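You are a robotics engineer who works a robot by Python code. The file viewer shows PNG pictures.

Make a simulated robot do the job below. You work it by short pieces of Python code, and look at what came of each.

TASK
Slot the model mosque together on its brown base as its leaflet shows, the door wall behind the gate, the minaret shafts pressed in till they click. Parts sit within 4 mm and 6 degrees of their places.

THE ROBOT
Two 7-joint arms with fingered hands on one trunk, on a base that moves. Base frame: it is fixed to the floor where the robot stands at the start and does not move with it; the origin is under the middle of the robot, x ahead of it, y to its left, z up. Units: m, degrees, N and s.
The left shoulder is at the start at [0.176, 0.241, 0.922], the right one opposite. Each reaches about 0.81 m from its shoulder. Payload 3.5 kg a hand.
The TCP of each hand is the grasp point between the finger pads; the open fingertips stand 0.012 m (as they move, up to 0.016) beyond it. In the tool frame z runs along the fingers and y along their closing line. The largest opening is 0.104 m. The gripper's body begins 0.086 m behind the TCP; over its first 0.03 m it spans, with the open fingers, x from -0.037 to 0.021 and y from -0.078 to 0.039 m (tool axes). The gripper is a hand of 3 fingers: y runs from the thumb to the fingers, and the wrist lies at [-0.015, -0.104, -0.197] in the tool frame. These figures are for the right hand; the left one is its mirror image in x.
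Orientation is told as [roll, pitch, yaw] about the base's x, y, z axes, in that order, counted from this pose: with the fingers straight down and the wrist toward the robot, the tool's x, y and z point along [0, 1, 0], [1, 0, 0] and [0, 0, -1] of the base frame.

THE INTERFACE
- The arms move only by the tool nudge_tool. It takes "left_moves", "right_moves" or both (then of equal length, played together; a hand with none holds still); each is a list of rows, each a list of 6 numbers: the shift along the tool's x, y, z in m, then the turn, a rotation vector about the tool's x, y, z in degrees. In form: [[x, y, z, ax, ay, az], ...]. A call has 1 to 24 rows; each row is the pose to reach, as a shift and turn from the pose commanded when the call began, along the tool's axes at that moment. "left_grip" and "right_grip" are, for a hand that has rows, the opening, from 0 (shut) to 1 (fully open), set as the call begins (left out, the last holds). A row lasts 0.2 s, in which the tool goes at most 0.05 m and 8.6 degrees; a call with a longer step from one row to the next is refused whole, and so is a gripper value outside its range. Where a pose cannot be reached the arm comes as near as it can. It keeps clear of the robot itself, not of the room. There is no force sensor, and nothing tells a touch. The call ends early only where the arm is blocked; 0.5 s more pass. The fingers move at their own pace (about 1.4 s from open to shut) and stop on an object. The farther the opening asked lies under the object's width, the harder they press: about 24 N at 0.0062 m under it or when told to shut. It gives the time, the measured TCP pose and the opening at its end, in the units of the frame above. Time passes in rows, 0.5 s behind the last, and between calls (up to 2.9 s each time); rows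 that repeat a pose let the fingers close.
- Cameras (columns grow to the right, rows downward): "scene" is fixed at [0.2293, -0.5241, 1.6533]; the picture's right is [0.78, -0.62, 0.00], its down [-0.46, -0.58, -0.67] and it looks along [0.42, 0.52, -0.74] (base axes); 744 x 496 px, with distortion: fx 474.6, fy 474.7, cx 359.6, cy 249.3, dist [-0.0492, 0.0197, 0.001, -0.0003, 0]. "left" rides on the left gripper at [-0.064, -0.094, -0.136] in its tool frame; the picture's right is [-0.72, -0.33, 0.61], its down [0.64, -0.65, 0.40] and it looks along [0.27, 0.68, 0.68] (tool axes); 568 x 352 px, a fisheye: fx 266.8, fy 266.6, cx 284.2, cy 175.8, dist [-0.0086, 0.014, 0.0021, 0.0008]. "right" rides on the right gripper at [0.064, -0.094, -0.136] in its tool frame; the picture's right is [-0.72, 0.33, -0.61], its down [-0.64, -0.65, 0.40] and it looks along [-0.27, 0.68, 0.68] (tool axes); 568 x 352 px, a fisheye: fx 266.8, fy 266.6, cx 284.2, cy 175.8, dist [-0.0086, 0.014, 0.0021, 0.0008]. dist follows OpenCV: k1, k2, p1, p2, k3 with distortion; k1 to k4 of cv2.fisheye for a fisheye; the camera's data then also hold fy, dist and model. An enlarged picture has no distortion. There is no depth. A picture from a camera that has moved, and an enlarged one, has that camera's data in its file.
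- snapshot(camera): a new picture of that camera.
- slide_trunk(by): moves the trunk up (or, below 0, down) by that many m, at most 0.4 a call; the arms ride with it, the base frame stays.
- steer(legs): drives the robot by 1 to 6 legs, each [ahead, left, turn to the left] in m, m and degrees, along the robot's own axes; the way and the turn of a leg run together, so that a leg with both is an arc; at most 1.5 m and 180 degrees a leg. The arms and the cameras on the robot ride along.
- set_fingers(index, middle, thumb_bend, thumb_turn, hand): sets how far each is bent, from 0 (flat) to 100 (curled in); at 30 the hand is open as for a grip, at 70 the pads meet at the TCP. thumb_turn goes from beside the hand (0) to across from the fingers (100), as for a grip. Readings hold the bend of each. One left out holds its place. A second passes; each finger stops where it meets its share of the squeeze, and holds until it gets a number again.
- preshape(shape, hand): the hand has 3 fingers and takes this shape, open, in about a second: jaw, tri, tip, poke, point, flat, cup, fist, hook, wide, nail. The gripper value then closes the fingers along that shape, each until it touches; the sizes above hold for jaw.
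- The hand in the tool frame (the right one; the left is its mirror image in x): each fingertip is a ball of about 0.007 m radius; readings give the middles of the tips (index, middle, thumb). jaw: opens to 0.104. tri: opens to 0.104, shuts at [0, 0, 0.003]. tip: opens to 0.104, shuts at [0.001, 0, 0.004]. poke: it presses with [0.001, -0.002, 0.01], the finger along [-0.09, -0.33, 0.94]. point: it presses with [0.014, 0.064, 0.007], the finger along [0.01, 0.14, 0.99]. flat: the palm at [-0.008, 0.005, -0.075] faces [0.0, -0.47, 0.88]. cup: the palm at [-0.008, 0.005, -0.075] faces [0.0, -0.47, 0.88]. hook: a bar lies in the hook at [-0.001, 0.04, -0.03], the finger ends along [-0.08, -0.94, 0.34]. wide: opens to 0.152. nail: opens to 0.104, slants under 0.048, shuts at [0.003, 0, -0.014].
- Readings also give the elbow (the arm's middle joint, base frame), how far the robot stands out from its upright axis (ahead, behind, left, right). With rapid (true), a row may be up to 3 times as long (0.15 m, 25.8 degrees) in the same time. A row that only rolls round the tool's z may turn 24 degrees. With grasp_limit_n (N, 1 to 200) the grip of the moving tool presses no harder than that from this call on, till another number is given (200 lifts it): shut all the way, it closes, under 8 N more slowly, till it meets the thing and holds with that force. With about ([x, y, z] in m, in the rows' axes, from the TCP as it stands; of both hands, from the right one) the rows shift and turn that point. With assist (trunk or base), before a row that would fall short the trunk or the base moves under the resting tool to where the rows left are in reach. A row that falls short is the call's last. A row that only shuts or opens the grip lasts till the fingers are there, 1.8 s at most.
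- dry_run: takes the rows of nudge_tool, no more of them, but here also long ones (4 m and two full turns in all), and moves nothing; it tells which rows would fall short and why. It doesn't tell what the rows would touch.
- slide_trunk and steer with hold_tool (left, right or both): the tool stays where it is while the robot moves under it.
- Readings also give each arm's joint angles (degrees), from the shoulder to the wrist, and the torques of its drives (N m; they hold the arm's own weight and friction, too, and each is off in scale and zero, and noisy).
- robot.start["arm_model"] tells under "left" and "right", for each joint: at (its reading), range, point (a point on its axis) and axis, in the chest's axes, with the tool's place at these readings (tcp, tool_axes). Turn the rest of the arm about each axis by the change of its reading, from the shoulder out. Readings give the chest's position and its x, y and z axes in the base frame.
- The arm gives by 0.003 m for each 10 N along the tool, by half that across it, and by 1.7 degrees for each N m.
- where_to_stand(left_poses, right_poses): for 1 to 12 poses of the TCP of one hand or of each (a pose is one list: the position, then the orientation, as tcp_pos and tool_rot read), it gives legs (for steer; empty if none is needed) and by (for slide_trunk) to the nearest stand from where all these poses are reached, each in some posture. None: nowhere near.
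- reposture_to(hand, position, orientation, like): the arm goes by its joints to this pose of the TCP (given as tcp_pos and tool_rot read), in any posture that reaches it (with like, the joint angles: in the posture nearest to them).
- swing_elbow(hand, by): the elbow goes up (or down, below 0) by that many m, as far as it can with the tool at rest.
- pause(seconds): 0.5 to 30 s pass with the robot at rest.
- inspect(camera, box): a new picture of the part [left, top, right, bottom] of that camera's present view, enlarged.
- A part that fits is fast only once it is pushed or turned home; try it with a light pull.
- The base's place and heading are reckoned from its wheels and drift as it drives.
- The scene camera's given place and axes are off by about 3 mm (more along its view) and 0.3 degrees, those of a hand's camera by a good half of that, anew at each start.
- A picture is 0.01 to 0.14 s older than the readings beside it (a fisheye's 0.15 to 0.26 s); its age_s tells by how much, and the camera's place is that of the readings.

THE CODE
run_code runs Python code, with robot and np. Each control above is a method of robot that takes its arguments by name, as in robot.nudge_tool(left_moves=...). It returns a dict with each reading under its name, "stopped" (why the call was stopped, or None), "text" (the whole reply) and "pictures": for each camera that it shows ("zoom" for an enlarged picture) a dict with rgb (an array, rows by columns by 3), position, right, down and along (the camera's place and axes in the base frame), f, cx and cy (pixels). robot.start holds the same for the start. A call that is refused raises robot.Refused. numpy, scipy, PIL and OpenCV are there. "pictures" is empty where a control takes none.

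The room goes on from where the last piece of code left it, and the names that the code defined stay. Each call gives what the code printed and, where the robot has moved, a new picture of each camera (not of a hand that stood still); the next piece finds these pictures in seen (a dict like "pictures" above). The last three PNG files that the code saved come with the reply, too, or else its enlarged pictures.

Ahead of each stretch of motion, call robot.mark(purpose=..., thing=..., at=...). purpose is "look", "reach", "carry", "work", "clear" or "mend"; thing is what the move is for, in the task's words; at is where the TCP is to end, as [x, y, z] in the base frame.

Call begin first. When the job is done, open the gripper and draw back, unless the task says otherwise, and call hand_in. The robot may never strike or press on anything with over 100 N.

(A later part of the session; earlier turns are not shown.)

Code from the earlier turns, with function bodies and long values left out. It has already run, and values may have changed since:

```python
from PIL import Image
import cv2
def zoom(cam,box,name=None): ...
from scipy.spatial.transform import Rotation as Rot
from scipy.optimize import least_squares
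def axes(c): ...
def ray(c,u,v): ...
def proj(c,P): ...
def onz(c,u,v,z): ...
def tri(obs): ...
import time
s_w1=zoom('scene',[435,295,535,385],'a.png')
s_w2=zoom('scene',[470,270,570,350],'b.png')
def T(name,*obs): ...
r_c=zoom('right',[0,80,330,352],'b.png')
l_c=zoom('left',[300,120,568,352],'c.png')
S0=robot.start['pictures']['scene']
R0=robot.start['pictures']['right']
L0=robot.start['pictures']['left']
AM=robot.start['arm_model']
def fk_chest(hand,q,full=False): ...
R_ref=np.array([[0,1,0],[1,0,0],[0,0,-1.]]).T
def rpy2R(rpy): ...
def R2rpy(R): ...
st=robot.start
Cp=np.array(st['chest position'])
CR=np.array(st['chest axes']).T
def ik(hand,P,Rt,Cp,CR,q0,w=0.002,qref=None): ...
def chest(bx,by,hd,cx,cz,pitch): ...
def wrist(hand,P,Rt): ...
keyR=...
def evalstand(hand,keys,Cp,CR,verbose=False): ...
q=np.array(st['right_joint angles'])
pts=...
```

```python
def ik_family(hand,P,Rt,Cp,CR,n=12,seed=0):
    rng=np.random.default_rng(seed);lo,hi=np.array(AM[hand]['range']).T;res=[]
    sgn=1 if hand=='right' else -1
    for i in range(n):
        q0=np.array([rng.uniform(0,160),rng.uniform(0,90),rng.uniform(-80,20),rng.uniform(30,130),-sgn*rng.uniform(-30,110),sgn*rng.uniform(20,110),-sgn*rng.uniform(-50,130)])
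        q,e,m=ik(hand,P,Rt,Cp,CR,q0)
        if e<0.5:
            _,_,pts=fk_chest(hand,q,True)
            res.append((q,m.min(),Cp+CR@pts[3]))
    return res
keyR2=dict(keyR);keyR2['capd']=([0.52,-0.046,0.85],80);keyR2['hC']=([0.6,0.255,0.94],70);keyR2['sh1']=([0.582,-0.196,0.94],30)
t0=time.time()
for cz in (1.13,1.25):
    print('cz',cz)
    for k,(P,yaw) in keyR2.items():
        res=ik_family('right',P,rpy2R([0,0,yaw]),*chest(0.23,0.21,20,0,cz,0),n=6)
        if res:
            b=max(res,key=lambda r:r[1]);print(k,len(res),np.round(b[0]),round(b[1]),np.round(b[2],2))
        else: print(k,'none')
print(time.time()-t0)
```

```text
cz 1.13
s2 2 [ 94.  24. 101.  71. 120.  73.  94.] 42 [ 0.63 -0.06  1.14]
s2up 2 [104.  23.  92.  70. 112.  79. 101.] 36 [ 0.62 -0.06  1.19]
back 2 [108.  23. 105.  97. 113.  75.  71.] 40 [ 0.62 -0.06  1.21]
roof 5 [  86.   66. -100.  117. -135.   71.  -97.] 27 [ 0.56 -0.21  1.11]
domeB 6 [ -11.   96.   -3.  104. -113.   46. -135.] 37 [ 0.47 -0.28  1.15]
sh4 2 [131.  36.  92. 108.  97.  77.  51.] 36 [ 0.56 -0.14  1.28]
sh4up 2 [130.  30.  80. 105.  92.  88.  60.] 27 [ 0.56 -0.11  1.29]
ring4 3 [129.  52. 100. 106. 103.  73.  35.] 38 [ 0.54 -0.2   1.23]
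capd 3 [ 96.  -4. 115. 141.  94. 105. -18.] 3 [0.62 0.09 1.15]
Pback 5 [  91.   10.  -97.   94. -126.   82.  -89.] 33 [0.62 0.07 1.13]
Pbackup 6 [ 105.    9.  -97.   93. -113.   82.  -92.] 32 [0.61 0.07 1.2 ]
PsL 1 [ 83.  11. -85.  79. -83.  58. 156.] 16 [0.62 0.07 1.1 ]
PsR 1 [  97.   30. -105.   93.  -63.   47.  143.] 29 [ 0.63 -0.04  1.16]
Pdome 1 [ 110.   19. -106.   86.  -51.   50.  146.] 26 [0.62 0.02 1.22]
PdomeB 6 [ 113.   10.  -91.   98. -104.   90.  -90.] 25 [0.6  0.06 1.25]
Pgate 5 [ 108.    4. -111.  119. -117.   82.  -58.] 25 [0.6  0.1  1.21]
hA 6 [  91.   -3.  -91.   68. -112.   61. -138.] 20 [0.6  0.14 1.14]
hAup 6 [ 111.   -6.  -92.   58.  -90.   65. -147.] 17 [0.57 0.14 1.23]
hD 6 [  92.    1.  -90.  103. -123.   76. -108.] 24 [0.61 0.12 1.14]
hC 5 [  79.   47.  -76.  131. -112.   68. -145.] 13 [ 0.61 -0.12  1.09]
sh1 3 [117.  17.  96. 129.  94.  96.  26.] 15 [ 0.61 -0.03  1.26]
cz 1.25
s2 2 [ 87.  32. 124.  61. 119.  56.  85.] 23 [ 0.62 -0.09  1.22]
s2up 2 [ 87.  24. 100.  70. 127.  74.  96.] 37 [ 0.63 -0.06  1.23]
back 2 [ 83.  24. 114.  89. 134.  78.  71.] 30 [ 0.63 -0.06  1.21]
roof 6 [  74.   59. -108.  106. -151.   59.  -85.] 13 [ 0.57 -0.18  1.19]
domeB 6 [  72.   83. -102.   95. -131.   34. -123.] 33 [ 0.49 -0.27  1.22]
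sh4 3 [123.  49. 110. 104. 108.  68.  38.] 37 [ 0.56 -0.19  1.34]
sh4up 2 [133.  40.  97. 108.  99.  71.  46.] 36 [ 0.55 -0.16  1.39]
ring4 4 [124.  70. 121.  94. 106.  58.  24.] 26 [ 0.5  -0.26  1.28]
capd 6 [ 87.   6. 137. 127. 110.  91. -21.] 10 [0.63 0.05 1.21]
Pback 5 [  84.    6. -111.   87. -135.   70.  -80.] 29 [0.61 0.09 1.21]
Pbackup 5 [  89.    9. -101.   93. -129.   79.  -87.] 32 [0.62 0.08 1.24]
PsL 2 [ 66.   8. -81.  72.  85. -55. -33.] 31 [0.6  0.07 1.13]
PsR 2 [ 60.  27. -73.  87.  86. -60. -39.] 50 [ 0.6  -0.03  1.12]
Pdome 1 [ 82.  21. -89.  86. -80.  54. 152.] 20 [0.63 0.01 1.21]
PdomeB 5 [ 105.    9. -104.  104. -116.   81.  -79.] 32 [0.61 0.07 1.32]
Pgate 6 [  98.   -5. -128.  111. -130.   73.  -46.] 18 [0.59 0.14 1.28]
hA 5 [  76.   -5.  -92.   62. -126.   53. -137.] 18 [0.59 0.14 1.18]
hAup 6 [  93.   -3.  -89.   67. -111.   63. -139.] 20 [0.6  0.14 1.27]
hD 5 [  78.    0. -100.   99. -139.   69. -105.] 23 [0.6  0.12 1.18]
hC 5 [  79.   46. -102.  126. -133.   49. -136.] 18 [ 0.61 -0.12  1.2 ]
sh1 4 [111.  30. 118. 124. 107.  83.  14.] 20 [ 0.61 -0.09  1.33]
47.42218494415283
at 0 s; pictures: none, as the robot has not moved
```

```python
def rod(a,th):
    K=np.array([[0,-a[2],a[1]],[a[2],0,-a[0]],[-a[1],a[0],0]]);return np.eye(3)+np.sin(th)*K+(1-np.cos(th))*K@K
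def pk1(w,u,v):
    u=u-w*(w@u);v=v-w*(w@v);return np.arctan2(w@np.cross(u,v),u@v)
def pk2(w1,w2,u,v):
    c=w1@w2;al=(c*(w2@u)-w1@v)/(c*c-1);be=(c*(w1@v)-w2@u)/(c*c-1);cr=np.cross(w1,w2)
    g2=(u@u-al*al-be*be-2*al*be*c)/(cr@cr)
    if g2<0: return []
    out=[]
    for g in (np.sqrt(g2),-np.sqrt(g2)):
        z=al*w1+be*w2+g*cr;out.append((pk1(w1,z,v),pk1(w2,u,z)))
    return out
def wrap(a,mid=0): return (a-mid+180)%360-180+mid
_cache={}
def ik_all(hand,P,Rt,Cp,CR,j3s=np.arange(-145,146,5.)):
    m=AM[hand];A=np.array(m['axis']);A=A/np.linalg.norm(A,axis=1)[:,None];p=np.array(m['point']);at=np.array(m['at']);lo,hi=np.array(m['range']).T
    S=p[1];W=p[5];R0_=np.array(m['tool_axes']).T
    if hand not in _cache:
        es=np.arange(11,150,0.5);_cache[hand]=(es,np.array([np.linalg.norm(rod(A[3],np.radians(e-at[3]))@(W-p[3])+p[3]-S) for e in es]))
    es,ds=_cache[hand]
    Pc=CR.T@(np.array(P)-Cp);Rc=CR.T@Rt;Rall=Rc@R0_.T;Wc=Pc+Rall@(W-np.array(m['tcp']))
    d=np.linalg.norm(Wc-S)
    if d>ds[0] or d<ds[-1]: return []
    e=np.interp(-d,-ds,es);R4=rod(A[3],np.radians(e-at[3]));w4=R4@(W-p[3])+p[3]-S;out=[]
    for j3 in j3s:
        R3=rod(A[2],np.radians(j3-at[2]));u=R3@w4;v=(Wc-S)*np.linalg.norm(u)/d
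        for t1,t2 in pk2(A[0],A[1],u,v):
            R123=rod(A[0],t1)@rod(A[1],t2)@R3;Rw=(R123@R4).T@Rall
            for t5,t6 in pk2(A[4],A[5],A[6],Rw@A[6]):
                R56=rod(A[4],t5)@rod(A[5],t6);x=np.cross(A[6],[0.3,0.5,0.8]);t7=pk1(A[6],x,R56.T@Rw@x)
                q=at+np.degrees([t1,t2,0,0,t5,t6,t7]);q[2]=j3;q[3]=e;q=wrap(q,(lo+hi)/2)
                mg=np.minimum(q-lo,hi-q).min()
                if mg>=0: out.append((q,mg,Cp+CR@(S+R123@(p[3]-S))))
    return out
def show(hand,keys,stand,br):
    Cp,CR=chest(*stand)
    for k,(P,yaw) in keys.items():
        res=[r for r in ik_all(hand,P,rpy2R([0,0,yaw]),Cp,CR) if r[0][5]*br>0 and r[0][2]<30]
        if res:
            b=max(res,key=lambda r:r[1]);lowest=min(res,key=lambda r:r[2][2])
            print('%8s'%k,len(res),np.round(b[0]),round(b[1]),np.round(b[2],2),'| low',np.round(lowest[0]),np.round(lowest[2],2))
        else: print('%8s'%k,'none')
t0=time.time()
for br in (1,-1):
    print('branch',br);show('right',keyR2,(0.23,0.21,20,0,1.2,0),br)
print(time.time()-t0)
```

```text
branch 1
      s2 22 [-43. 107.  -5.  67. -29.  18. 148.] 23 [ 0.51 -0.25  1.24] | low [  11.   55.   25.   67. -127.   69.  163.] [ 0.47 -0.23  1.04]
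    s2up 9 [-22. 118. -25.  71. -20.  25. 147.] 25 [ 0.49 -0.24  1.31] | low [  17.   62.   25.   71. -126.   80.  168.] [ 0.48 -0.24  1.08]
    back 4 [ -3. 116. -55.  94.  27.   7.  93.] 31 [ 0.45 -0.27  1.31] | low [ 19. 111. -65.  94. -56.  10. 167.] [ 0.42 -0.29  1.28]
    roof 30 [  95.   59. -125.  112. -143.   58.  -82.] 21 [ 0.58 -0.18  1.2 ] | low [ 20. -15.  25. 112. 163.  86. 168.] [0.43 0.09 0.93]
   domeB 44 [  84.   87. -105.  100. -124.   41. -130.] 40 [ 0.48 -0.28  1.19] | low [   6.   41.   20.  100. -145.   80. -172.] [ 0.45 -0.18  0.98]
     sh4 6 [ 18. 131. -90. 107.  56.  21.  56.] 16 [ 0.36 -0.26  1.37] | low [ 145.  146. -100.  107. -114.   88.  157.] [ 0.27 -0.23  1.01]
   sh4up 4 [ 48. 141. -85. 108. -39.  27. 143.] 6 [ 0.26 -0.26  1.34] | low [ 130.  137.  -90.  108. -103.   88.  167.] [ 0.26 -0.27  1.07]
   ring4 13 [-10. 114. -90. 100.  93.  44.  24.] 33 [ 0.45 -0.27  1.3 ] | low [ 101.  142. -120.  100.  -85.   35.  150.] [ 0.2  -0.27  1.14]
    capd 21 [ 102.  119. -135.  134.  -88.   44.  125.] 10 [ 0.31 -0.31  1.15] | low [ 113.  126. -140.  134.  -91.   54.  125.] [ 0.29 -0.3   1.12]
   Pback 18 [  87.    8. -105.   91. -132.   75.  -84.] 31 [0.62 0.08 1.18] | low [  29.  -19.  -30.   91.  159.   94. -150.] [0.44 0.15 0.97]
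 Pbackup 20 [  97.    9. -100.   94. -122.   80.  -88.] 32 [0.62 0.07 1.23] | low [  40.  -20.  -30.   94.  163.  107. -151.] [0.48 0.17 1.  ]
     PsL 27 [  94.    7. -115.   76.  -56.   35.  143.] 29 [0.62 0.09 1.21] | low [  40.  -18.  -20.   76. -148.   98.  129.] [0.49 0.16 1.  ]
     PsR 29 [  92.   28. -110.   91.  -64.   39.  139.] 33 [ 0.63 -0.03  1.2 ] | low [  34.   -8.  -10.   91. -143.  110.  123.] [0.49 0.1  0.97]
   Pdome 27 [ 107.   18. -115.   87.  -49.   40.  142.] 30 [0.62 0.02 1.28] | low [  46.  -14.  -15.   87. -141.  113.  136.] [0.52 0.14 1.02]
  PdomeB 17 [ 110.   10. -100.  103. -109.   83.  -82.] 32 [0.61 0.07 1.3 ] | low [  76.    5.  -65.  103. -140.  113. -103.] [0.61 0.09 1.14]
   Pgate 16 [  95.    3. -115.  115. -129.   84.  -56.] 26 [0.61 0.1  1.22] | low [  12.  -15.  -45.  115.  150.  105. -147.] [0.37 0.11 0.92]
      hA 21 [  81.   -3.  -90.   66. -122.   58. -138.] 20 [0.59 0.14 1.16] | low [  54.  -15.  -45.   66. -160.   78. -164.] [0.53 0.17 1.05]
    hAup 23 [ 100.   -4.  -90.   65. -102.   64. -141.] 19 [0.59 0.14 1.25] | low [  69.  -20.  -35.   65. -157.   93. -165.] [0.54 0.19 1.12]
      hD 15 [  77.    1.  -90.  102. -137.   77. -111.] 24 [0.6  0.11 1.13] | low [  49.   -5.  -65.  102. -159.   94. -137.] [0.53 0.12 1.01]
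      hC 25 [ 113.   38. -130.  129. -130.   34. -117.] 15 [ 0.61 -0.09  1.28] | low [  18.    1.  -15.  129. -153.  112.  164.] [0.44 0.04 0.92]
     sh1 9 [ 49. 132. -90. 127. -49.  16. 131.] 15 [ 0.29 -0.28  1.32] | low [ 123.  143. -110.  127.  -95.   72.  156.] [ 0.23 -0.26  1.07]
branch -1
      s2 47 [  2.  81. -10.  67.  88. -42.  -6.] 65 [ 0.46 -0.28  1.15] | low [ 11.  55.  25.  67.  53. -69. -17.] [ 0.47 -0.23  1.04]
    s2up 37 [ 87.  91. -90.  71.  93. -51.  -3.] 56 [ 0.45 -0.29  1.2 ] | low [ 17.  62.  25.  71.  54. -80. -12.] [ 0.48 -0.24  1.08]
    back 16 [ 60. 108. -90.  94.  95. -24.   4.] 39 [ 0.38 -0.31  1.23] | low [ 124.  116. -125.   94.   75.  -50.    0.] [ 0.35 -0.3   1.12]
    roof 38 [  87.   61. -115.  112.   36.  -61.   93.] 32 [ 0.57 -0.19  1.18] | low [ 14.   4.  10. 112.  -5. -90.   8.] [0.43 0.   0.92]
   domeB 45 [  79.   87. -100.  100.   56.  -41.   50.] 44 [ 0.47 -0.28  1.19] | low [ 10.  33.  25. 100.  29. -84.   1.] [ 0.46 -0.15  0.96]
     sh4 5 [  18.  131.  -90.  107. -124.  -21. -124.] 16 [ 0.36 -0.26  1.37] | low [ 145.  146. -100.  107.   66.  -88.  -23.] [ 0.27 -0.23  1.01]
   sh4up 3 [130. 137. -90. 108.  77. -89. -13.] 10 [ 0.26 -0.27  1.07] | low [130. 137. -90. 108.  77. -89. -13.] [ 0.26 -0.27  1.07]
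   ring4 13 [  41.  120. -115.  100. -115.  -20. -146.] 26 [ 0.34 -0.3   1.29] | low [ 101.  142. -120.  100.   95.  -35.  -30.] [ 0.2  -0.27  1.14]
    capd 19 [ 102.  119. -135.  134.   92.  -44.  -55.] 10 [ 0.31 -0.31  1.15] | low [ 113.  126. -140.  134.   89.  -54.  -55.] [ 0.29 -0.3   1.12]
   Pback 24 [ 79.   9. -95.  91.  42. -82.  90.] 32 [0.62 0.07 1.14] | low [ 29. -19. -30.  91. -21. -94.  30.] [0.44 0.15 0.97]
 Pbackup 24 [  97.    9. -100.   94.   58.  -80.   92.] 32 [0.62 0.07 1.23] | low [  40.  -20.  -30.   94.  -17. -107.   29.] [0.48 0.17 1.  ]
     PsL 25 [ 78.  10. -90.  76.  96. -51. -28.] 33 [0.62 0.07 1.14] | low [ 40. -18. -20.  76.  32. -98. -51.] [0.49 0.16 1.  ]
     PsR 27 [ 78.  30. -90.  91. 100. -52. -35.] 53 [ 0.63 -0.04  1.14] | low [  34.   -8.  -10.   91.   37. -110.  -57.] [0.49 0.1  0.97]
   Pdome 24 [ 90.  21. -90.  87. 105. -56. -27.] 44 [0.63 0.01 1.2 ] | low [  46.  -14.  -15.   87.   39. -113.  -44.] [0.52 0.14 1.02]
  PdomeB 17 [ 110.   10. -100.  103.   71.  -83.   98.] 32 [0.61 0.07 1.3 ] | low [  76.    5.  -65.  103.   40. -113.   77.] [0.61 0.09 1.14]
   Pgate 21 [  95.    3. -115.  115.   51.  -84.  124.] 26 [0.61 0.1  1.22] | low [  12.  -15.  -45.  115.  -30. -105.   33.] [0.37 0.11 0.92]
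      hA 23 [ 81.  -3. -90.  66.  58. -58.  42.] 20 [0.59 0.14 1.16] | low [ 50. -20. -35.  66.  11. -80.   9.] [0.5  0.18 1.04]
    hAup 23 [100.  -4. -90.  65.  77. -64.  39.] 19 [0.59 0.14 1.25] | low [ 69. -20. -35.  65.  23. -93.  15.] [0.54 0.19 1.12]
      hD 19 [ 77.   1. -90. 102.  43. -78.  69.] 24 [0.6  0.11 1.13] | low [ 26. -22. -45. 102.  -5. -99.  13.] [0.41 0.16 0.96]
      hC 27 [ 113.   38. -130.  129.   50.  -34.   63.] 15 [ 0.61 -0.09  1.28] | low [  18.    1.  -15.  129.   27. -112.  -16.] [0.44 0.04 0.92]
     sh1 8 [ 49. 132. -90. 127. 131. -16. -49.] 15 [ 0.29 -0.28  1.32] | low [ 123.  143. -110.  127.   85.  -72.  -24.] [ 0.23 -0.26  1.07]
2.97269344329834
at 0 s; pictures: none, as the robot has not moved
```

```python
def best(hand,P,yaws,Cp,CR,br=-1):
    b=(-1,None,None,None)
    for yaw in yaws:
        for q,mg,el in ik_all(hand,P,rpy2R([0,0,yaw]),Cp,CR,np.arange(-130,31,20.)):
            if q[5]*br>0 and el[2]>0.98:
                s=min(mg,abs(q[5]),q[3]-25)
                if s>b[0]: b=(s,yaw,q,el)
    return b
def keys_for(hand):
    s=108 if hand=='right' else -72; sg=1 if hand=='right' else -1
    free=[-40,0,40,80] if hand=='right' else [-80,-40,0,40]
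    return {'s2':([0.836,-0.297,0.895],[2]),'s2up':([0.836,-0.297,0.99],[2]),'door':([0.688,-0.30,0.905],[2]),'roof':([0.775,0.06,0.86],[0]),'gate':([0.70,-0.13,0.9],[2]),
'sh4':([0.587,-0.351,0.94],[-40,0,40]),'sh1':([0.582,-0.196,0.94],[-40,0,40]),'sh1up':([0.582,-0.196,1.04],[-40,0,40]),'ring4':([0.5385,-0.364,0.84],free),'capd':([0.52,-0.046,0.85],free),'capc':([0.57,0.054,0.85],free),
'Pback':([0.678,0.395,0.905],[18]),'PsL':([0.617,0.437,0.91],[s]),'PsLup':([0.617,0.437,0.99],[s]),'Pdome':([0.635,0.382,1.0],[s]),'PdomeB':([0.635,0.382,1.06],[18]),'Pgate':([0.557,0.356,0.9],[18]),
'hA':([0.67,0.508,0.94],free),'hAup':([0.67,0.508,1.08],free),'hD':([0.53,0.4625,0.94],free),'hC':([0.6,0.255,0.94],free)}
t0=time.time()
out=[]
for hand in ('right','left'):
    K=keys_for(hand)
    for bx in (0.17,0.24):
      for by in ((0.14,0.21,0.28) if hand=='right' else (-0.08,-0.15,-0.22)):
        for hd in ((0,10,20) if hand=='right' else (-10,-20,-30)):
          for cz in (1.12,1.25):
            Cp,CR=chest(bx,by,hd,0,cz,0);sc={}
            for k,(P,y) in K.items():
                sc[k]=best(hand,P,y,Cp,CR)[0]
                if sc[k]<0: break
            w=sorted(sc.items(),key=lambda t:t[1])[:3]
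            out.append((w[0][1],hand,bx,by,hd,cz,[(a,round(b)) for a,b in w]))
for o in sorted(out,key=lambda t:-t[0])[:16]: print(o[1:])
print(time.time()-t0)
```

```text
('right', 0.24, 0.28, 10, 1.12, [('capc', 13), ('s2up', 13), ('capd', 15)])
('right', 0.24, 0.28, 20, 1.25, [('sh1up', 12), ('hC', 13), ('s2', 15)])
('right', 0.24, 0.21, 20, 1.25, [('sh1up', 11), ('capd', 15), ('capc', 16)])
('right', 0.17, 0.21, 20, 1.12, [('hAup', 8), ('capd', 13), ('hA', 14)])
('left', 0.24, -0.15, -20, 1.25, [('capd', 7), ('sh1up', 12), ('PsL', 14)])
('right', 0.24, 0.28, 20, 1.12, [('capc', 6), ('Pgate', 9), ('sh4', 11)])
('right', 0.17, 0.21, 20, 1.25, [('s2', 4), ('hA', 12), ('hAup', 14)])
('right', 0.24, 0.21, 20, 1.12, [('capd', 1), ('capc', 1), ('sh1', 11)])
('right', 0.24, 0.21, 10, 1.25, [('hA', 1), ('hAup', 4), ('PsL', 17)])
('right', 0.17, 0.14, 0, 1.12, [('s2', -1)])
('right', 0.17, 0.14, 0, 1.25, [('s2', -1)])
('right', 0.17, 0.14, 10, 1.12, [('PsL', -1), ('Pback', 1), ('capd', 14)])
('right', 0.17, 0.14, 10, 1.25, [('Pback', -1), ('s2', 10), ('sh1up', 22)])
('right', 0.17, 0.14, 20, 1.12, [('PsLup', -1), ('PsL', 4), ('capd', 7)])
('right', 0.17, 0.14, 20, 1.25, [('PsL', -1), ('Pback', 15), ('sh1up', 17)])
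('right', 0.17, 0.21, 0, 1.12, [('s2', -1)])
13.397876739501953
at 0 s; pictures: none, as the robot has not moved
```

```python
from PIL import ImageDraw
def rect(c,O,U,V,ur,vr,s=0.0002,grid=0.005,name=None):
    O,U,V=map(lambda a:np.array(a,float),(O,U,V))
    us=np.arange(ur[0],ur[1],s);vs=np.arange(vr[1],vr[0],-s)
    uu,vv=np.meshgrid(us,vs);P=O+uu[...,None]*U+vv[...,None]*V
    px=proj(c,P.reshape(-1,3)).reshape(len(vs),len(us),2).astype(np.float32)
    im=cv2.remap(np.ascontiguousarray(c['rgb']),px[...,0],px[...,1],cv2.INTER_CUBIC)
    if grid:
        im=im.copy()
        for u in np.arange(np.ceil(ur[0]/grid)*grid,ur[1],grid):
            for v in np.arange(np.ceil(vr[0]/grid)*grid,vr[1],grid):
                x=int(round((u-ur[0])/s));y=int(round((vr[1]-v)/s))
                big=abs(u)<1e-6 or abs(v)<1e-6
                cv2.circle(im,(x,y),1,(255,0,0) if big else (0,255,255),-1)
        for u in np.arange(np.ceil(ur[0]/(2*grid))*2*grid,ur[1],2*grid):
            cv2.putText(im,'%d'%round(u*1000),(int((u-ur[0])/s)-8,12),0,0.4,(255,255,0),1)
        for v in np.arange(np.ceil(vr[0]/(2*grid))*2*grid,vr[1],2*grid):
            cv2.putText(im,'%d'%round(v*1000),(2,int((vr[1]-v)/s)+4),0,0.4,(255,255,0),1)
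    if name: Image.fromarray(im).save(name)
    return im
s_b1=zoom('scene',[225,175,295,225])
a=np.radians(18.3);Xb=np.array([np.cos(a),np.sin(a),0]);Yb=np.array([-np.sin(a),np.cos(a),0])
rect(s_b1,[0.635,0.382,0.844],-Yb,Xb,(-0.06,0.06),(-0.095,0.06),s=0.0002,name='a.png')
# door wall plane from the scene camera alone
p1=onz(s_w1,177,72,0.918);p2=onz(s_w1,529,368,0.918);print(p1,p2,np.linalg.norm(p1-p2))
U=(p2-p1)/np.linalg.norm(p2-p1)
rect(s_w1,(p1+p2)/2,U,[0,0,1],(-0.085,0.085),(-0.1,0.01),s=0.00018,name='b.png')
p1=onz(s_w2,269,50,0.905);p2=onz(s_w2,580,278,0.905);print(p1,p2,np.linalg.norm(p1-p2))
U=(p2-p1)/np.linalg.norm(p2-p1)
rect(s_w2,(p1+p2)/2,U,[0,0,1],(-0.07,0.07),(-0.09,0.02),s=0.00016,name='c.png');
```

```text
[ 0.6834 -0.2277  0.918 ] [ 0.6883 -0.3752  0.918 ] 0.14760619166862507
[ 0.8298 -0.2391  0.905 ] [ 0.8344 -0.3565  0.905 ] 0.11744920251979397
at 0 s; pictures: a.png, b.png, c.png
```

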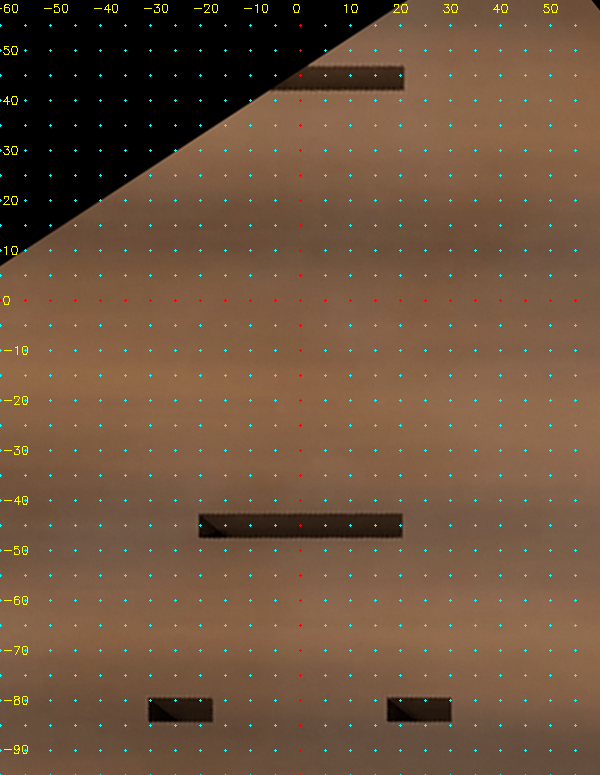

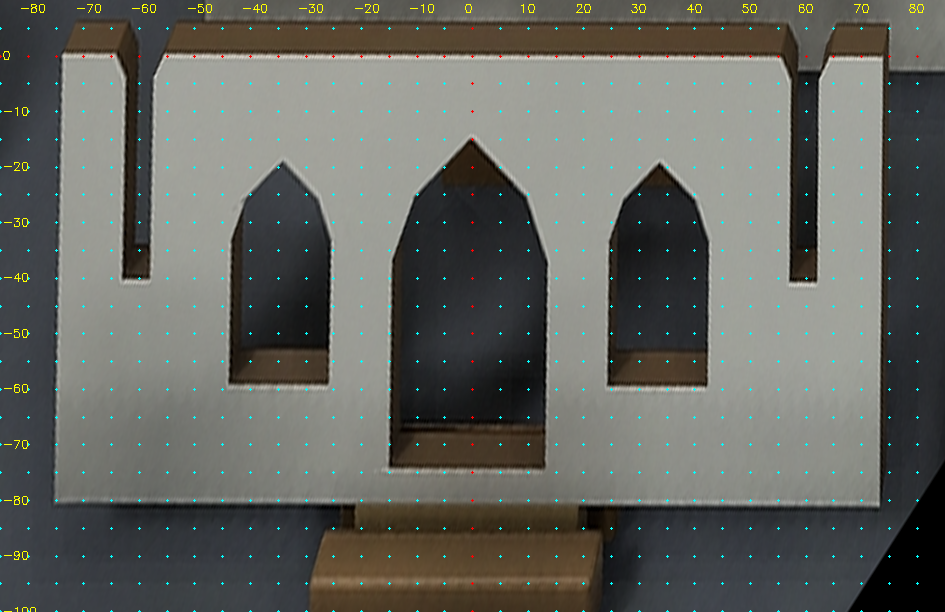

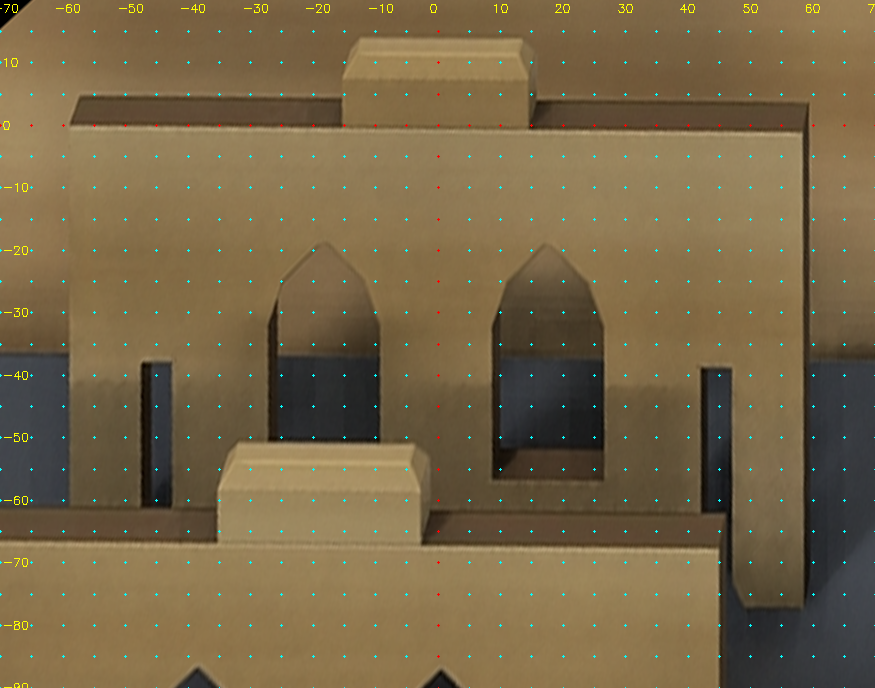

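```python
def onx(c,u,v,x):
    o,d=ray(c,u,v); return o+d*(x-o[0])/d[0]
print('bracket',onx(S0,638,25,1.1)); 
for x in (0.8,0.85,0.9): print('shelf corner',onx(S0,686,22,x),onx(S0,610,0,x))
print('leaflet TR',tri([(z,u,v) for z,u,v in [(S0,452,93),(L0,245,6)]]))
print('leaflet BR',tri([(S0,398,203),(L0,335,93)]),onz(S0,398,203,0.822),'BL',onz(S0,304,133,0.822))
print('leaflet2', onz(S0,214,64,0.822))
out=[]
K=keys_for('right')
K['capd']=(K['capd'][0],[60,80,100]);K['capc']=(K['capc'][0],[60,80,100])
for bx in (0.21,0.24):
  for by in (0.22,0.25,0.28):
    for hd in (10,14,18):
      for cz in (1.15,1.2,1.25):
        Cp,CR=chest(bx,by,hd,0,cz,0);sc={}
        for k,(P,y) in K.items():
            sc[k]=best('right',P,y,Cp,CR)[0]
            if sc[k]<5: break
        w=sorted(sc.items(),key=lambda t:t[1])[:4]
        out.append((w[0][1],bx,by,hd,cz,[(a,round(b)) for a,b in w]))
for o in sorted(out,key=lambda t:-t[0])[:12]: print(o[1:])
```

```text
bracket [ 1.1    -0.1866  1.3261]
shelf corner [ 0.8    -0.3481  1.4571] [ 0.8    -0.2622  1.4533]
shelf corner [ 0.85   -0.3327  1.4399] [ 0.85   -0.2393  1.4358]
shelf corner [ 0.9    -0.3173  1.4227] [ 0.9    -0.2163  1.4182]
leaflet TR (array([1.0225, 0.1266, 1.0839]), [0.17, 0.17])
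leaflet BR (array([0.8709, 0.1216, 0.8329]), [3.51, 3.51]) [0.8752 0.127  0.822 ] BL [0.8617 0.5412 0.822 ]
leaflet2 [0.8518 1.1241 0.822 ]
(0.24, 0.25, 14, 1.25, [('hA', 20), ('s2', 21), ('hC', 21), ('door', 21)])
(0.21, 0.25, 18, 1.2, [('s2', 19), ('hC', 20), ('sh4', 21), ('sh1up', 21)])
(0.21, 0.25, 18, 1.15, [('hC', 19), ('capd', 19), ('sh1', 20), ('capc', 20)])
(0.24, 0.25, 14, 1.2, [('hC', 18), ('hAup', 21), ('capd', 21), ('hA', 21)])
(0.21, 0.22, 18, 1.2, [('hAup', 17), ('hA', 18), ('capd', 21), ('sh4', 21)])
(0.21, 0.25, 14, 1.15, [('hAup', 16), ('s2', 18), ('hA', 19), ('s2up', 19)])
(0.24, 0.25, 14, 1.15, [('capd', 16), ('hC', 16), ('capc', 17), ('hAup', 19)])
(0.21, 0.22, 18, 1.25, [('hA', 16), ('hAup', 18), ('door', 20), ('sh1up', 20)])
(0.24, 0.22, 18, 1.2, [('capd', 15), ('sh1up', 16), ('hC', 17), ('sh4', 17)])
(0.21, 0.22, 18, 1.15, [('hAup', 15), ('capd', 16), ('hA', 18), ('capc', 19)])
(0.24, 0.28, 14, 1.2, [('hC', 15), ('s2', 15), ('Pgate', 18), ('s2up', 23)])
(0.24, 0.25, 18, 1.25, [('sh1up', 14), ('hC', 17), ('sh1', 20), ('Pgate', 22)])
at 0 s; pictures: none, as the robot has not moved
```

```python
def jpath(hand,q0,q1,Cp,CR,n=11):
    for s in np.linspace(0,1,n):
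        q=np.array(q0)*(1-s)+np.array(q1)*s;P,Rt,pts=fk_chest(hand,q,True)
        print('  %.1f'%s,np.round(Cp+CR@P,3),'elbow',np.round(Cp+CR@pts[3],2),'z axis',np.round((CR@Rt)[:,2],2))
Cp1,CR1=chest(0,0,0,0,1.22,0)
for zt in (1.055,1.345):
    res=[r for r in ik_all('right',[0.44,-0.179,zt],rpy2R([0,0,0]),Cp1,CR1,np.arange(-120,30,20.)) if r[0][5]>0]
    for r in res: print(zt,np.round(r[0]),round(r[1]),np.round(r[2],2))
Cp2,CR2=chest(0.23,0.25,15,0,1.22,0)
for P in ([0.731,-0.3,1.02],[0.731,-0.3,0.905],[0.72,-0.1,1.05],[0.7,0.15,1.05]):
    res=[r for r in ik_all('right',P,rpy2R([0,0,2]),Cp2,CR2,np.arange(-120,30,20.)) if r[0][5]<0]
    for r in res: print(P,np.round(r[0]),round(r[1]),np.round(r[2],2))
```

```text
1.055 [ 121.   46. -120.  125. -114.   65.  -94.] 19 [ 0.22 -0.44  1.33]
1.055 [ 104.   50. -100.  125. -118.   77. -101.] 19 [ 0.23 -0.45  1.27]
1.055 [  87.   50.  -80.  125. -123.   87. -107.] 19 [ 0.24 -0.45  1.21]
1.055 [  70.   46.  -60.  125. -129.   98. -114.] 17 [ 0.24 -0.44  1.16]
1.055 [  54.   36.  -40.  125. -139.  110. -126.] 5 [ 0.24 -0.4   1.09]
1.345 [ 155.   32. -120.   89.  -65.   78. -132.] 15 [ 0.14 -0.38  1.46]
1.345 [ 142.   36. -100.   89.  -78.   89. -128.] 26 [ 0.18 -0.4   1.42]
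1.345 [ 129.   36.  -80.   89.  -89.  101. -127.] 14 [ 0.22 -0.4   1.39]
1.345 [ 116.   32.  -60.   89. -101.  113. -128.] 2 [ 0.26 -0.38  1.35]
[0.731, -0.3, 1.02] [ 134.  106. -120.   86.   81.  -65.   -6.] 27 [ 0.36 -0.27  1.17]
[0.731, -0.3, 1.02] [ 103.  103. -100.   86.   90.  -56.   -6.] 44 [ 0.35 -0.28  1.21]
[0.731, -0.3, 1.02] [ 75. 103. -80.  86.  97. -49.  -6.] 44 [ 0.35 -0.28  1.24]
[0.731, -0.3, 1.02] [ 45. 106. -60.  86. 108. -40.  -9.] 41 [ 0.36 -0.27  1.27]
[0.731, -0.3, 0.905] [  99.   99. -120.   81.   98.  -32.  -10.] 27 [ 0.37 -0.27  1.2 ]
[0.731, -0.3, 0.905] [  74.   98. -100.   81.  105.  -28.  -11.] 47 [ 0.38 -0.27  1.22]
[0.731, -0.3, 0.905] [ 49.  98. -80.  81. 111. -25. -14.] 49 [ 0.38 -0.27  1.23]
[0.731, -0.3, 0.905] [ 24.  99. -60.  81. 120. -21. -18.] 44 [ 0.39 -0.27  1.25]
[0.731, -0.3, 0.905] [ -7. 105. -40.  81. 149. -14. -39.] 15 [ 0.42 -0.26  1.28]
[0.731, -0.3, 0.905] [ -50.  130.  -40.   81.  -98.  -33. -118.] 16 [ 0.52 -0.17  1.32]
[0.72, -0.1, 1.05] [ 129.   98. -120.  121.   67.  -71.   39.] 23 [ 0.39 -0.27  1.2 ]
[0.72, -0.1, 1.05] [ 107.   97. -100.  121.   69.  -68.   41.] 23 [ 0.38 -0.27  1.21]
[0.72, -0.1, 1.05] [ 85.  97. -80. 121.  70. -65.  42.] 23 [ 0.38 -0.27  1.23]
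[0.72, -0.1, 1.05] [ 63.  98. -60. 121.  71. -62.  43.] 23 [ 0.38 -0.27  1.24]
[0.72, -0.1, 1.05] [ 39. 101. -40. 121.  72. -57.  45.] 23 [ 0.38 -0.27  1.27]
[0.7, 0.15, 1.05] [ 121.   50. -120.  128.   64.  -74.   95.] 16 [ 0.55 -0.14  1.32]
[0.7, 0.15, 1.05] [ 104.   54. -100.  128.   60.  -85.   89.] 16 [ 0.56 -0.15  1.26]
[0.7, 0.15, 1.05] [ 86.  54. -80. 128.  56. -94.  84.] 16 [ 0.56 -0.14  1.21]
[0.7, 0.15, 1.05] [  69.   50.  -60.  128.   50. -103.   76.] 12 [ 0.56 -0.13  1.16]
[0.7, 0.15, 1.05] [  53.   40.  -40.  128.   39. -115.   64.] 0 [ 0.56 -0.1   1.09]
at 0 s; pictures: none, as the robot has not moved
```

```python
LOG=[]
def keep(r,tag=''):
    global last
    last=r;LOG.append((tag,r))
    if r.get('stopped'): print('STOPPED',r['stopped'])
    return r
robot.mark(purpose='reach',thing='back wall',at=[0.731,-0.30,1.02])
r=keep(robot.slide_trunk(by=0.29,hold_tool='both'),'trunk');print(r['text'])
```

```text
clock: 5.0
left_tcp_pos: [0.4884, 0.2347, 1.0849]
left_tool_rot: [0.1, 0.0, 0.0]
left_width: 0.1037
left_shape: jaw
left_bend: [30.0, 30.0, 30.0, 97.0]
left_fingertips: [[-0.0053, 0.0583, 0.0026], [0.0115, 0.0591, 0.0036], [-0.0004, -0.0592, 0.0021]]
left_joint angles: [111.7, 59.6, -94.9, 123.0, 67.3, -76.6, 66.6]
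left_joint torques: [10.51, -1.19, 6.21, -0.64, -0.39, 0.16, -0.04]
left_elbow: [0.2291, 0.4881, 1.2657]
right_tcp_pos: [0.4394, -0.178, 1.0542]
right_tool_rot: [0.0, 0.0, 0.0]
right_width: 0.1038
right_shape: jaw
right_bend: [30.0, 30.0, 30.0, 97.0]
right_fingertips: [[0.005, 0.0581, 0.0034], [-0.0105, 0.0593, 0.0043], [0.0006, -0.0586, 0.0024]]
right_joint angles: [109.2, 52.9, -96.6, 134.2, -118.9, 82.2, -95.8]
right_joint torques: [11.04, -0.22, 5.39, -0.01, -0.47, -0.02, 0.18]
right_elbow: [0.2603, -0.4639, 1.2605]
trunk travel left (down, up): [-0.315, 0.439]
robot x, y, heading: [-0.002, -0.0027, 0.3]
stands out: [0.564, 0.24, 0.55, 0.528]
chest position: [0.0413, -0.0001, 1.2223]
chest axes: [[0.9934, 0.0, -0.115], [0.0, 1.0, 0.0], [0.115, 0.0, 0.9934]]
at 5 s; pictures: scene
```

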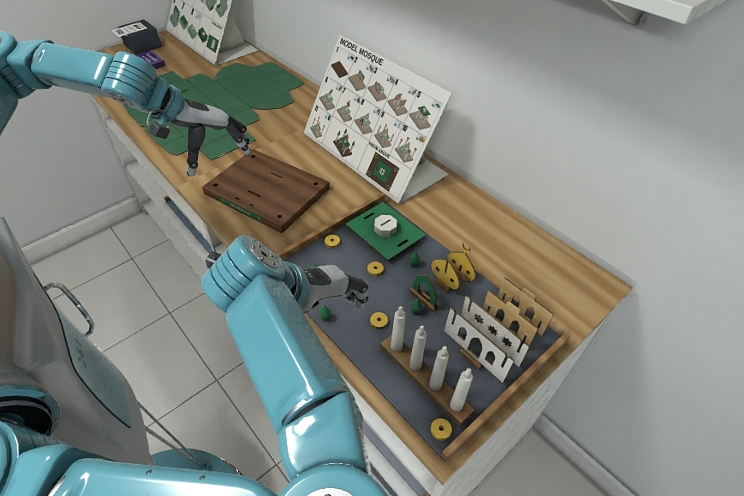

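```python
def ony(c,u,v,y):
    o,d=ray(c,u,v); return o+d*(y-o[1])/d[1]
S1=seen['scene']
for u,v in [(92,325),(60,285),(143,440),(135,400)]: print(ony(S1,u,v,0.0),ony(S1,u,v,-0.06))
out=[]
for bx in (0.15,0.17,0.19,0.21):
  for by in (0.22,0.24,0.26,0.28):
    for hd in (8,12,15,18,22):
        Cp,CR=chest(bx,by,hd,0.0413,1.2223,6.6);sc={}
        for k,(P,y) in K.items():
            sc[k]=best('right',P,y,Cp,CR)[0]
            if sc[k]<5: break
        w=sorted(sc.items(),key=lambda t:t[1])[:4]
        out.append((w[0][1],bx,by,hd,[(a,round(b)) for a,b in w]))
for o in sorted(out,key=lambda t:-t[0])[:12]: print(o[1:])
```

```text
[0.1597 0.     1.0866] [ 0.1677 -0.06    1.1515]
[0.158  0.     1.1807] [ 0.1662 -0.06    1.2348]
[0.1082 0.     0.7295] [ 0.122  -0.06    0.8353]
[0.1418 0.     0.8643] [ 0.1518 -0.06    0.9546]
(0.17, 0.22, 18, [('sh1up', 20), ('hA', 20), ('hAup', 21), ('s2', 22)])
(0.19, 0.24, 15, [('hC', 20), ('hA', 21), ('sh1up', 22), ('s2', 22)])
(0.21, 0.22, 15, [('sh1up', 18), ('hC', 18), ('hA', 18), ('hAup', 19)])
(0.21, 0.24, 12, [('hA', 18), ('hAup', 18), ('hC', 19), ('capd', 22)])
(0.21, 0.26, 12, [('hC', 17), ('s2', 20), ('Pgate', 22), ('hA', 22)])
(0.19, 0.22, 15, [('hA', 17), ('hAup', 17), ('sh1up', 22), ('hC', 22)])
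(0.19, 0.22, 18, [('sh1', 16), ('sh1up', 16), ('hC', 19), ('sh4', 20)])
(0.19, 0.24, 12, [('hA', 16), ('hAup', 17), ('s2', 18), ('hC', 23)])
(0.21, 0.24, 15, [('hC', 16), ('sh1', 17), ('sh1up', 18), ('capd', 21)])
(0.19, 0.24, 18, [('sh1', 15), ('sh1up', 17), ('hC', 17), ('Pgate', 23)])
(0.15, 0.22, 22, [('s2', 15), ('sh1', 16), ('sh1up', 17), ('sh4', 22)])
(0.19, 0.26, 18, [('sh1', 15), ('hC', 15), ('s2', 16), ('sh1up', 17)])
at 5 s; pictures: none, as the robot has not moved
```

```python
def chest_now(r=None):
    r=r or last
    return np.array(r['chest position']),np.array(r['chest axes']).T
Cp1,CR1=chest_now()
Rz=lambda a: Rot.from_euler('z',a,degrees=True).as_matrix()
stand=np.array([0.19,0.24,0]);hd=15
Pw=np.array([0.70,-0.285,1.04])
Prel=Rz(-hd)@(Pw-stand);print(Prel)
res=[r for r in ik_all('right',Prel,rpy2R([0,0,2-hd]),Cp1,CR1,np.arange(-120,-50,10.)) if r[0][5]<0]
for r_ in res: print(np.round(r_[0]),round(r_[1]),np.round(r_[2],2))
q0=np.array(last['right_joint angles'])
jpath('right',q0,res[2][0],Cp1,CR1)
```

```text
[ 0.3567 -0.6391  1.04  ]
[ 156.  115. -120.   95.   72.  -80.   -5.] 14 [ 0.02 -0.52  1.12]
[ 135.  111. -110.   95.   79.  -70.   -3.] 35 [ 0.   -0.53  1.16]
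[ 118.  110. -100.   95.   85.  -64.   -2.] 37 [-0.01 -0.53  1.19]
[102. 109. -90.  95.  90. -58.  -1.] 38 [-0.01 -0.53  1.21]
[ 85. 110. -80.  95.  95. -52.  -2.] 37 [-0.01 -0.53  1.24]
[ 68. 111. -70.  95. 101. -46.  -3.] 36 [-0.01 -0.53  1.27]
[ 48. 115. -60.  95. 112. -37.  -7.] 32 [ 0.   -0.52  1.31]
  0.0 [ 0.439 -0.179  1.054] elbow [ 0.26 -0.46  1.26] z axis [-0. -0. -1.]
  0.1 [ 0.409 -0.145  1.058] elbow [ 0.24 -0.48  1.26] z axis [-0.24  0.42 -0.87]
  0.2 [ 0.407 -0.114  1.106] elbow [ 0.21 -0.5   1.26] z axis [-0.26  0.82 -0.51]
  0.3 [ 0.442 -0.114  1.184] elbow [ 0.19 -0.51  1.25] z axis [-0.03  1.   -0.02]
  0.4 [ 0.501 -0.168  1.263] elbow [ 0.16 -0.53  1.24] z axis [0.34 0.84 0.41]
  0.5 [ 0.558 -0.278  1.314] elbow [ 0.13 -0.53  1.24] z axis [0.69 0.38 0.61]
  0.6 [ 0.585 -0.42   1.314] elbow [ 0.1  -0.54  1.23] z axis [ 0.84 -0.21  0.49]
  0.7 [ 0.567 -0.555  1.264] elbow [ 0.08 -0.54  1.22] z axis [ 0.75 -0.65  0.09]
  0.8 [ 0.509 -0.644  1.181] elbow [ 0.05 -0.54  1.21] z axis [ 0.49 -0.76 -0.42]
  0.9 [ 0.432 -0.669  1.096] elbow [ 0.02 -0.54  1.2 ] z axis [ 0.2  -0.5  -0.84]
  1.0 [ 0.357 -0.639  1.04 ] elbow [-0.01 -0.53  1.19] z axis [ 0. -0. -1.]
at 5 s; pictures: none, as the robot has not moved
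```

```python
robot.mark(purpose='reach',thing='back wall',at=[0.70,-0.285,1.04])
try:
    r=keep(robot.reposture_to(hand='right',position=[float(x) for x in Prel],orientation=[0,0,2-hd],like=[110,110,-95,95,88,-60,-2]),'flip');print(r['text'])
except robot.Refused as e: print('refused',e)
```

```text
clock: 9.8
left_tcp_pos: [0.4862, 0.2349, 1.0842]
left_tool_rot: [0.1, 0.0, 0.0]
left_width: 0.1037
left_shape: jaw
left_bend: [30.0, 30.0, 30.0, 97.0]
left_fingertips: [[-0.0053, 0.0583, 0.0026], [0.0115, 0.0591, 0.0036], [-0.0004, -0.0592, 0.0021]]
left_joint angles: [112.2, 59.6, -94.6, 123.0, 67.8, -76.9, 66.5]
left_joint torques: [10.26, -2.25, 5.83, -0.8, -0.5, 0.22, 0.0]
left_elbow: [0.2326, 0.4836, 1.2624]
right_tcp_pos: [0.3567, -0.6392, 1.0389]
right_tool_rot: [0.1, 0.0, -13.1]
right_width: 0.1037
right_shape: jaw
right_bend: [30.0, 30.0, 30.0, 97.0]
right_fingertips: [[0.005, 0.0581, 0.0034], [-0.0105, 0.0593, 0.0043], [0.0006, -0.0586, 0.0024]]
right_joint angles: [104.1, 109.4, -90.8, 95.2, 89.1, -59.3, -1.5]
right_joint torques: [1.88, -1.61, 5.88, 0.74, 0.17, 0.63, 0.13]
right_elbow: [-0.0097, -0.5349, 1.2058]
trunk travel left (down, up): [-0.315, 0.439]
robot x, y, heading: [-0.002, -0.0027, 0.3]
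stands out: [0.563, 0.24, 0.55, 0.681]
chest position: [0.0409, 0.0001, 1.2187]
chest axes: [[0.9931, 0.0, -0.1169], [0.0, 1.0, 0.0], [0.1169, 0.0, 0.9931]]
at 10 s; pictures: scene, right
```

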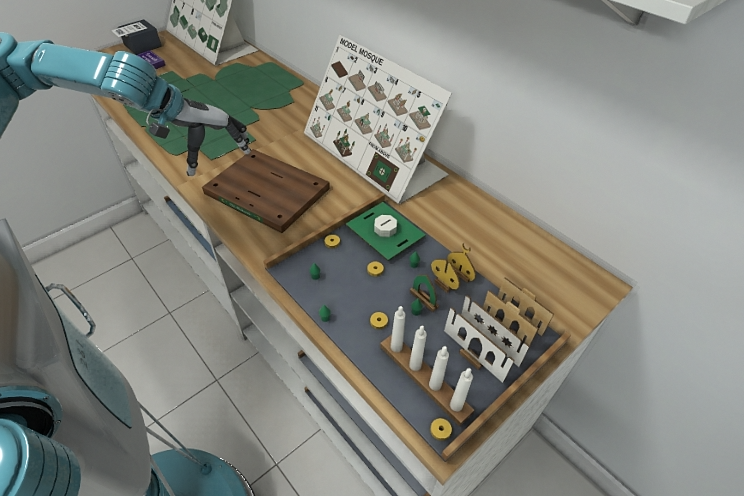

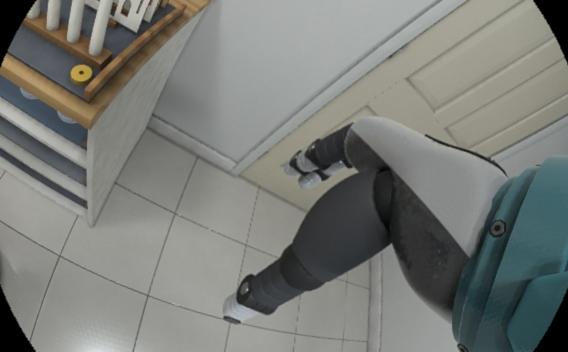

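```python
def tiles(cam,x0,y0,x1,y1,w,h):
    out=[]
    for y in np.arange(y0,y1,h*0.85):
        for x in np.arange(x0,x1,w*0.85):
            out.append(zoom(cam,[x,y,min(x+w,744 if cam=='scene' else 568),min(y+h,496 if cam=='scene' else 352)]))
    return out
def mosaic(zs,margin=4):
    # all enlarged pictures share the camera's axes: paste them into one pinhole picture
    f=np.median([z['f'] for z in zs]);b=[]
    for z in zs:
        h,w=z['rgb'].shape[:2];b.append([(0-z['cx'])/z['f'],(0-z['cy'])/z['f'],(w-z['cx'])/z['f'],(h-z['cy'])/z['f']])
    b=np.array(b);x0,y0=b[:,0].min(),b[:,1].min();W=int((b[:,2].max()-x0)*f);H=int((b[:,3].max()-y0)*f)
    c=dict(position=zs[0]['position'],right=zs[0]['right'],down=zs[0]['down'],along=zs[0]['along'],f=f,cx=-x0*f,cy=-y0*f)
    acc=np.zeros((H,W,3),np.float32);wt=np.zeros((H,W),np.float32)
    for z in zs:
        s=f/z['f'];M=np.array([[s,0,c['cx']-s*z['cx']],[0,s,c['cy']-s*z['cy']]])
        h,w=z['rgb'].shape[:2];m=np.zeros((h,w),np.float32);m[margin:-margin,margin:-margin]=1
        mm=cv2.warpAffine(m,M,(W,H));acc+=cv2.warpAffine(z['rgb'].astype(np.float32),M,(W,H),flags=cv2.INTER_CUBIC)*mm[...,None];wt+=mm
    c['rgb']=np.clip(acc/np.maximum(wt,1e-6)[...,None],0,255).astype(np.uint8)
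    return c
SB=mosaic(tiles('scene',185,135,320,225,120,80))
ST=mosaic(tiles('scene',285,190,540,440,120,80))
print(SB['rgb'].shape,SB['f'],ST['rgb'].shape,ST['f'])
Image.fromarray(SB['rgb']).save('a.png');Image.fromarray(ST['rgb']).save('b.png')
def cam_in_tool(r,c,hand):
    R=rpy2R(r[hand+'_tool_rot']);return R.T@(c['position']-np.array(r[hand+'_tcp_pos'])),R.T@axes(c).T
print(cam_in_tool(st,R0,'right'));print(cam_in_tool(last,seen['right'],'right'))
zz=robot.snapshot(camera='left');print(zz.keys());print(cam_in_tool(st,L0,'left'));print(cam_in_tool(last,zz['pictures']['left'],'left'))
R1=seen['right'];L1=zz['pictures']['left']
```

```text
(923, 1378, 3) 2922.6000000000004 (1777, 2022, 3) 2908.7
(array([ 0.0643, -0.0957, -0.1343]), array([[-0.7188, -0.6411, -0.2688],
       [ 0.327 , -0.653 ,  0.6831],
       [-0.6135,  0.4031,  0.6791]]))
(array([ 0.0627, -0.0963, -0.1362]), array([[-0.7183, -0.6419, -0.2682],
       [ 0.3273, -0.6519,  0.684 ],
       [-0.614 ,  0.4036,  0.6783]]))
dict_keys(['stopped', 'text', 'taken', 'pictures'])
(array([-0.0632, -0.0956, -0.1366]), array([[-0.7202,  0.6408,  0.2657],
       [-0.3265, -0.651 ,  0.6852],
       [ 0.6121,  0.4067,  0.6781]]))
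(array([-0.0623, -0.0943, -0.1378]), array([[-0.7203,  0.6408,  0.2658],
       [-0.3265, -0.6511,  0.6851],
       [ 0.612 ,  0.4067,  0.6782]]))
at 10 s; pictures: a.png
```

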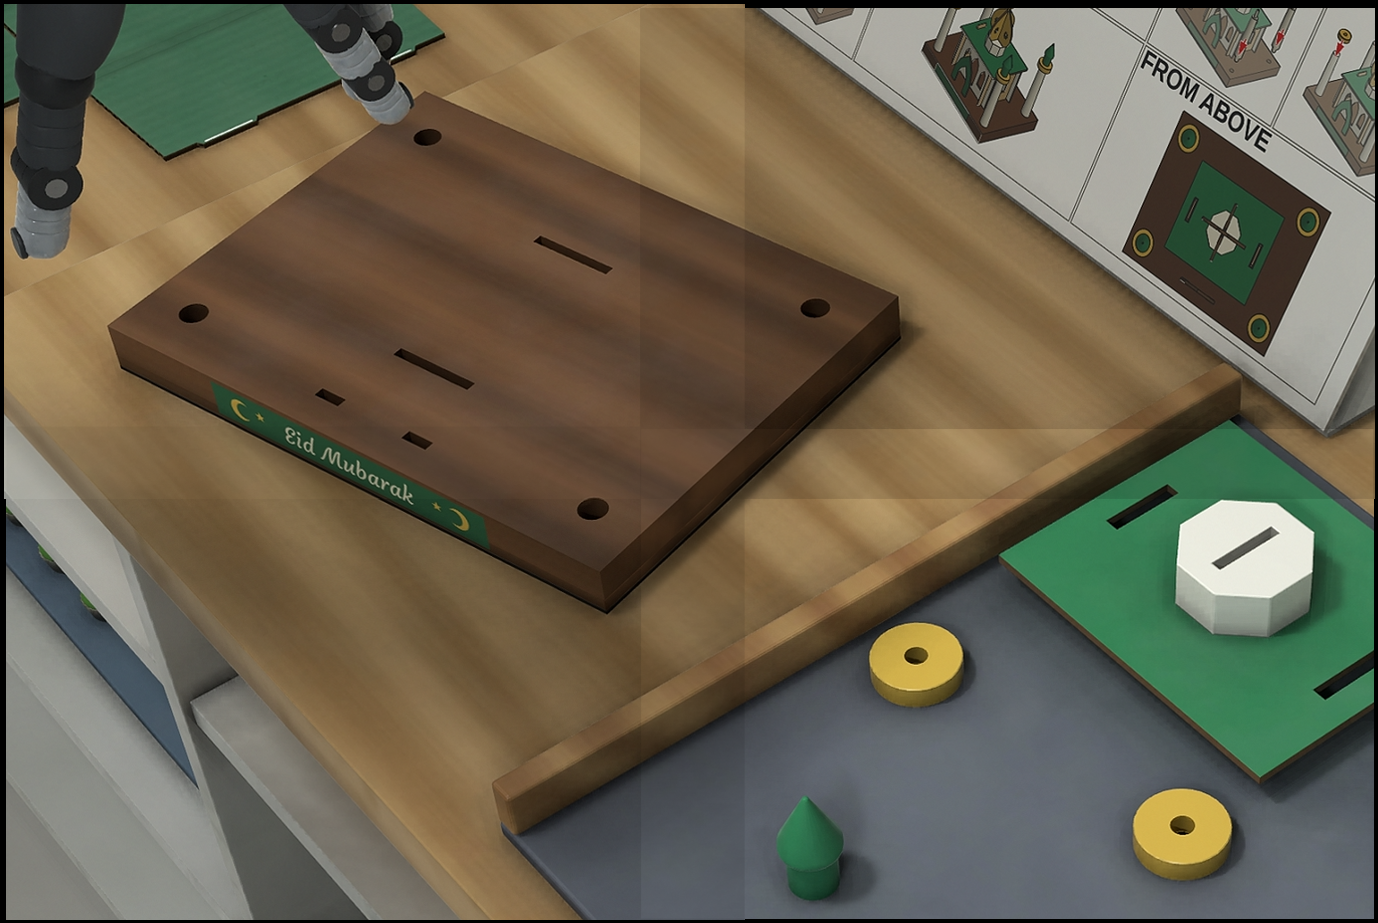

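```python
print(L0['position'],L1['position'])
v=Rz(-7.5)@np.array([0.19,0.24,0])/np.sinc(np.radians(7.5)/np.pi)
robot.mark(purpose='reach',thing='back wall',at=[0.70,-0.285,1.04])
r=keep(robot.steer(legs=[[float(v[0]),float(v[1]),15.0]]),'steer');print(r['text'])
```

```text
[0.392  0.172  1.2217] [0.3919 0.1724 1.2219]
clock: 12.2
left_tcp_pos: [0.6063, 0.5979, 1.0846]
left_tool_rot: [0.0, 0.0, 15.0]
left_width: 0.1037
left_shape: jaw
left_bend: [30.0, 30.0, 30.0, 97.0]
left_fingertips: [[-0.0053, 0.0583, 0.0026], [0.0115, 0.0591, 0.0036], [-0.0004, -0.0592, 0.0021]]
left_joint angles: [112.2, 59.6, -94.6, 123.0, 67.8, -77.0, 66.5]
left_joint torques: [9.98, -1.87, 5.93, -0.8, -0.44, 0.25, -0.02]
left_elbow: [0.2974, 0.7752, 1.2635]
right_tcp_pos: [0.7069, -0.2814, 1.04]
right_tool_rot: [-0.1, 0.0, 2.2]
right_width: 0.1037
right_shape: jaw
right_bend: [30.0, 30.0, 30.0, 97.0]
right_fingertips: [[0.005, 0.0581, 0.0034], [-0.0105, 0.0593, 0.0043], [0.0006, -0.0586, 0.0024]]
right_joint angles: [104.0, 109.2, -90.8, 95.1, 89.0, -59.4, -1.5]
right_joint torques: [2.79, -1.39, 6.11, 0.56, 0.03, 0.49, 0.17]
right_elbow: [0.3265, -0.2749, 1.2061]
trunk travel left (down, up): [-0.313, 0.441]
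robot x, y, heading: [0.1941, 0.2433, 15.1]
stands out: [0.564, 0.24, 0.55, 0.68]
chest position: [0.2361, 0.256, 1.22]
chest axes: [[0.9593, 0.2571, -0.1171], [-0.2589, 0.9659, -0.0005], [0.113, 0.0308, 0.9931]]
at 12 s; pictures: scene, right, left
```

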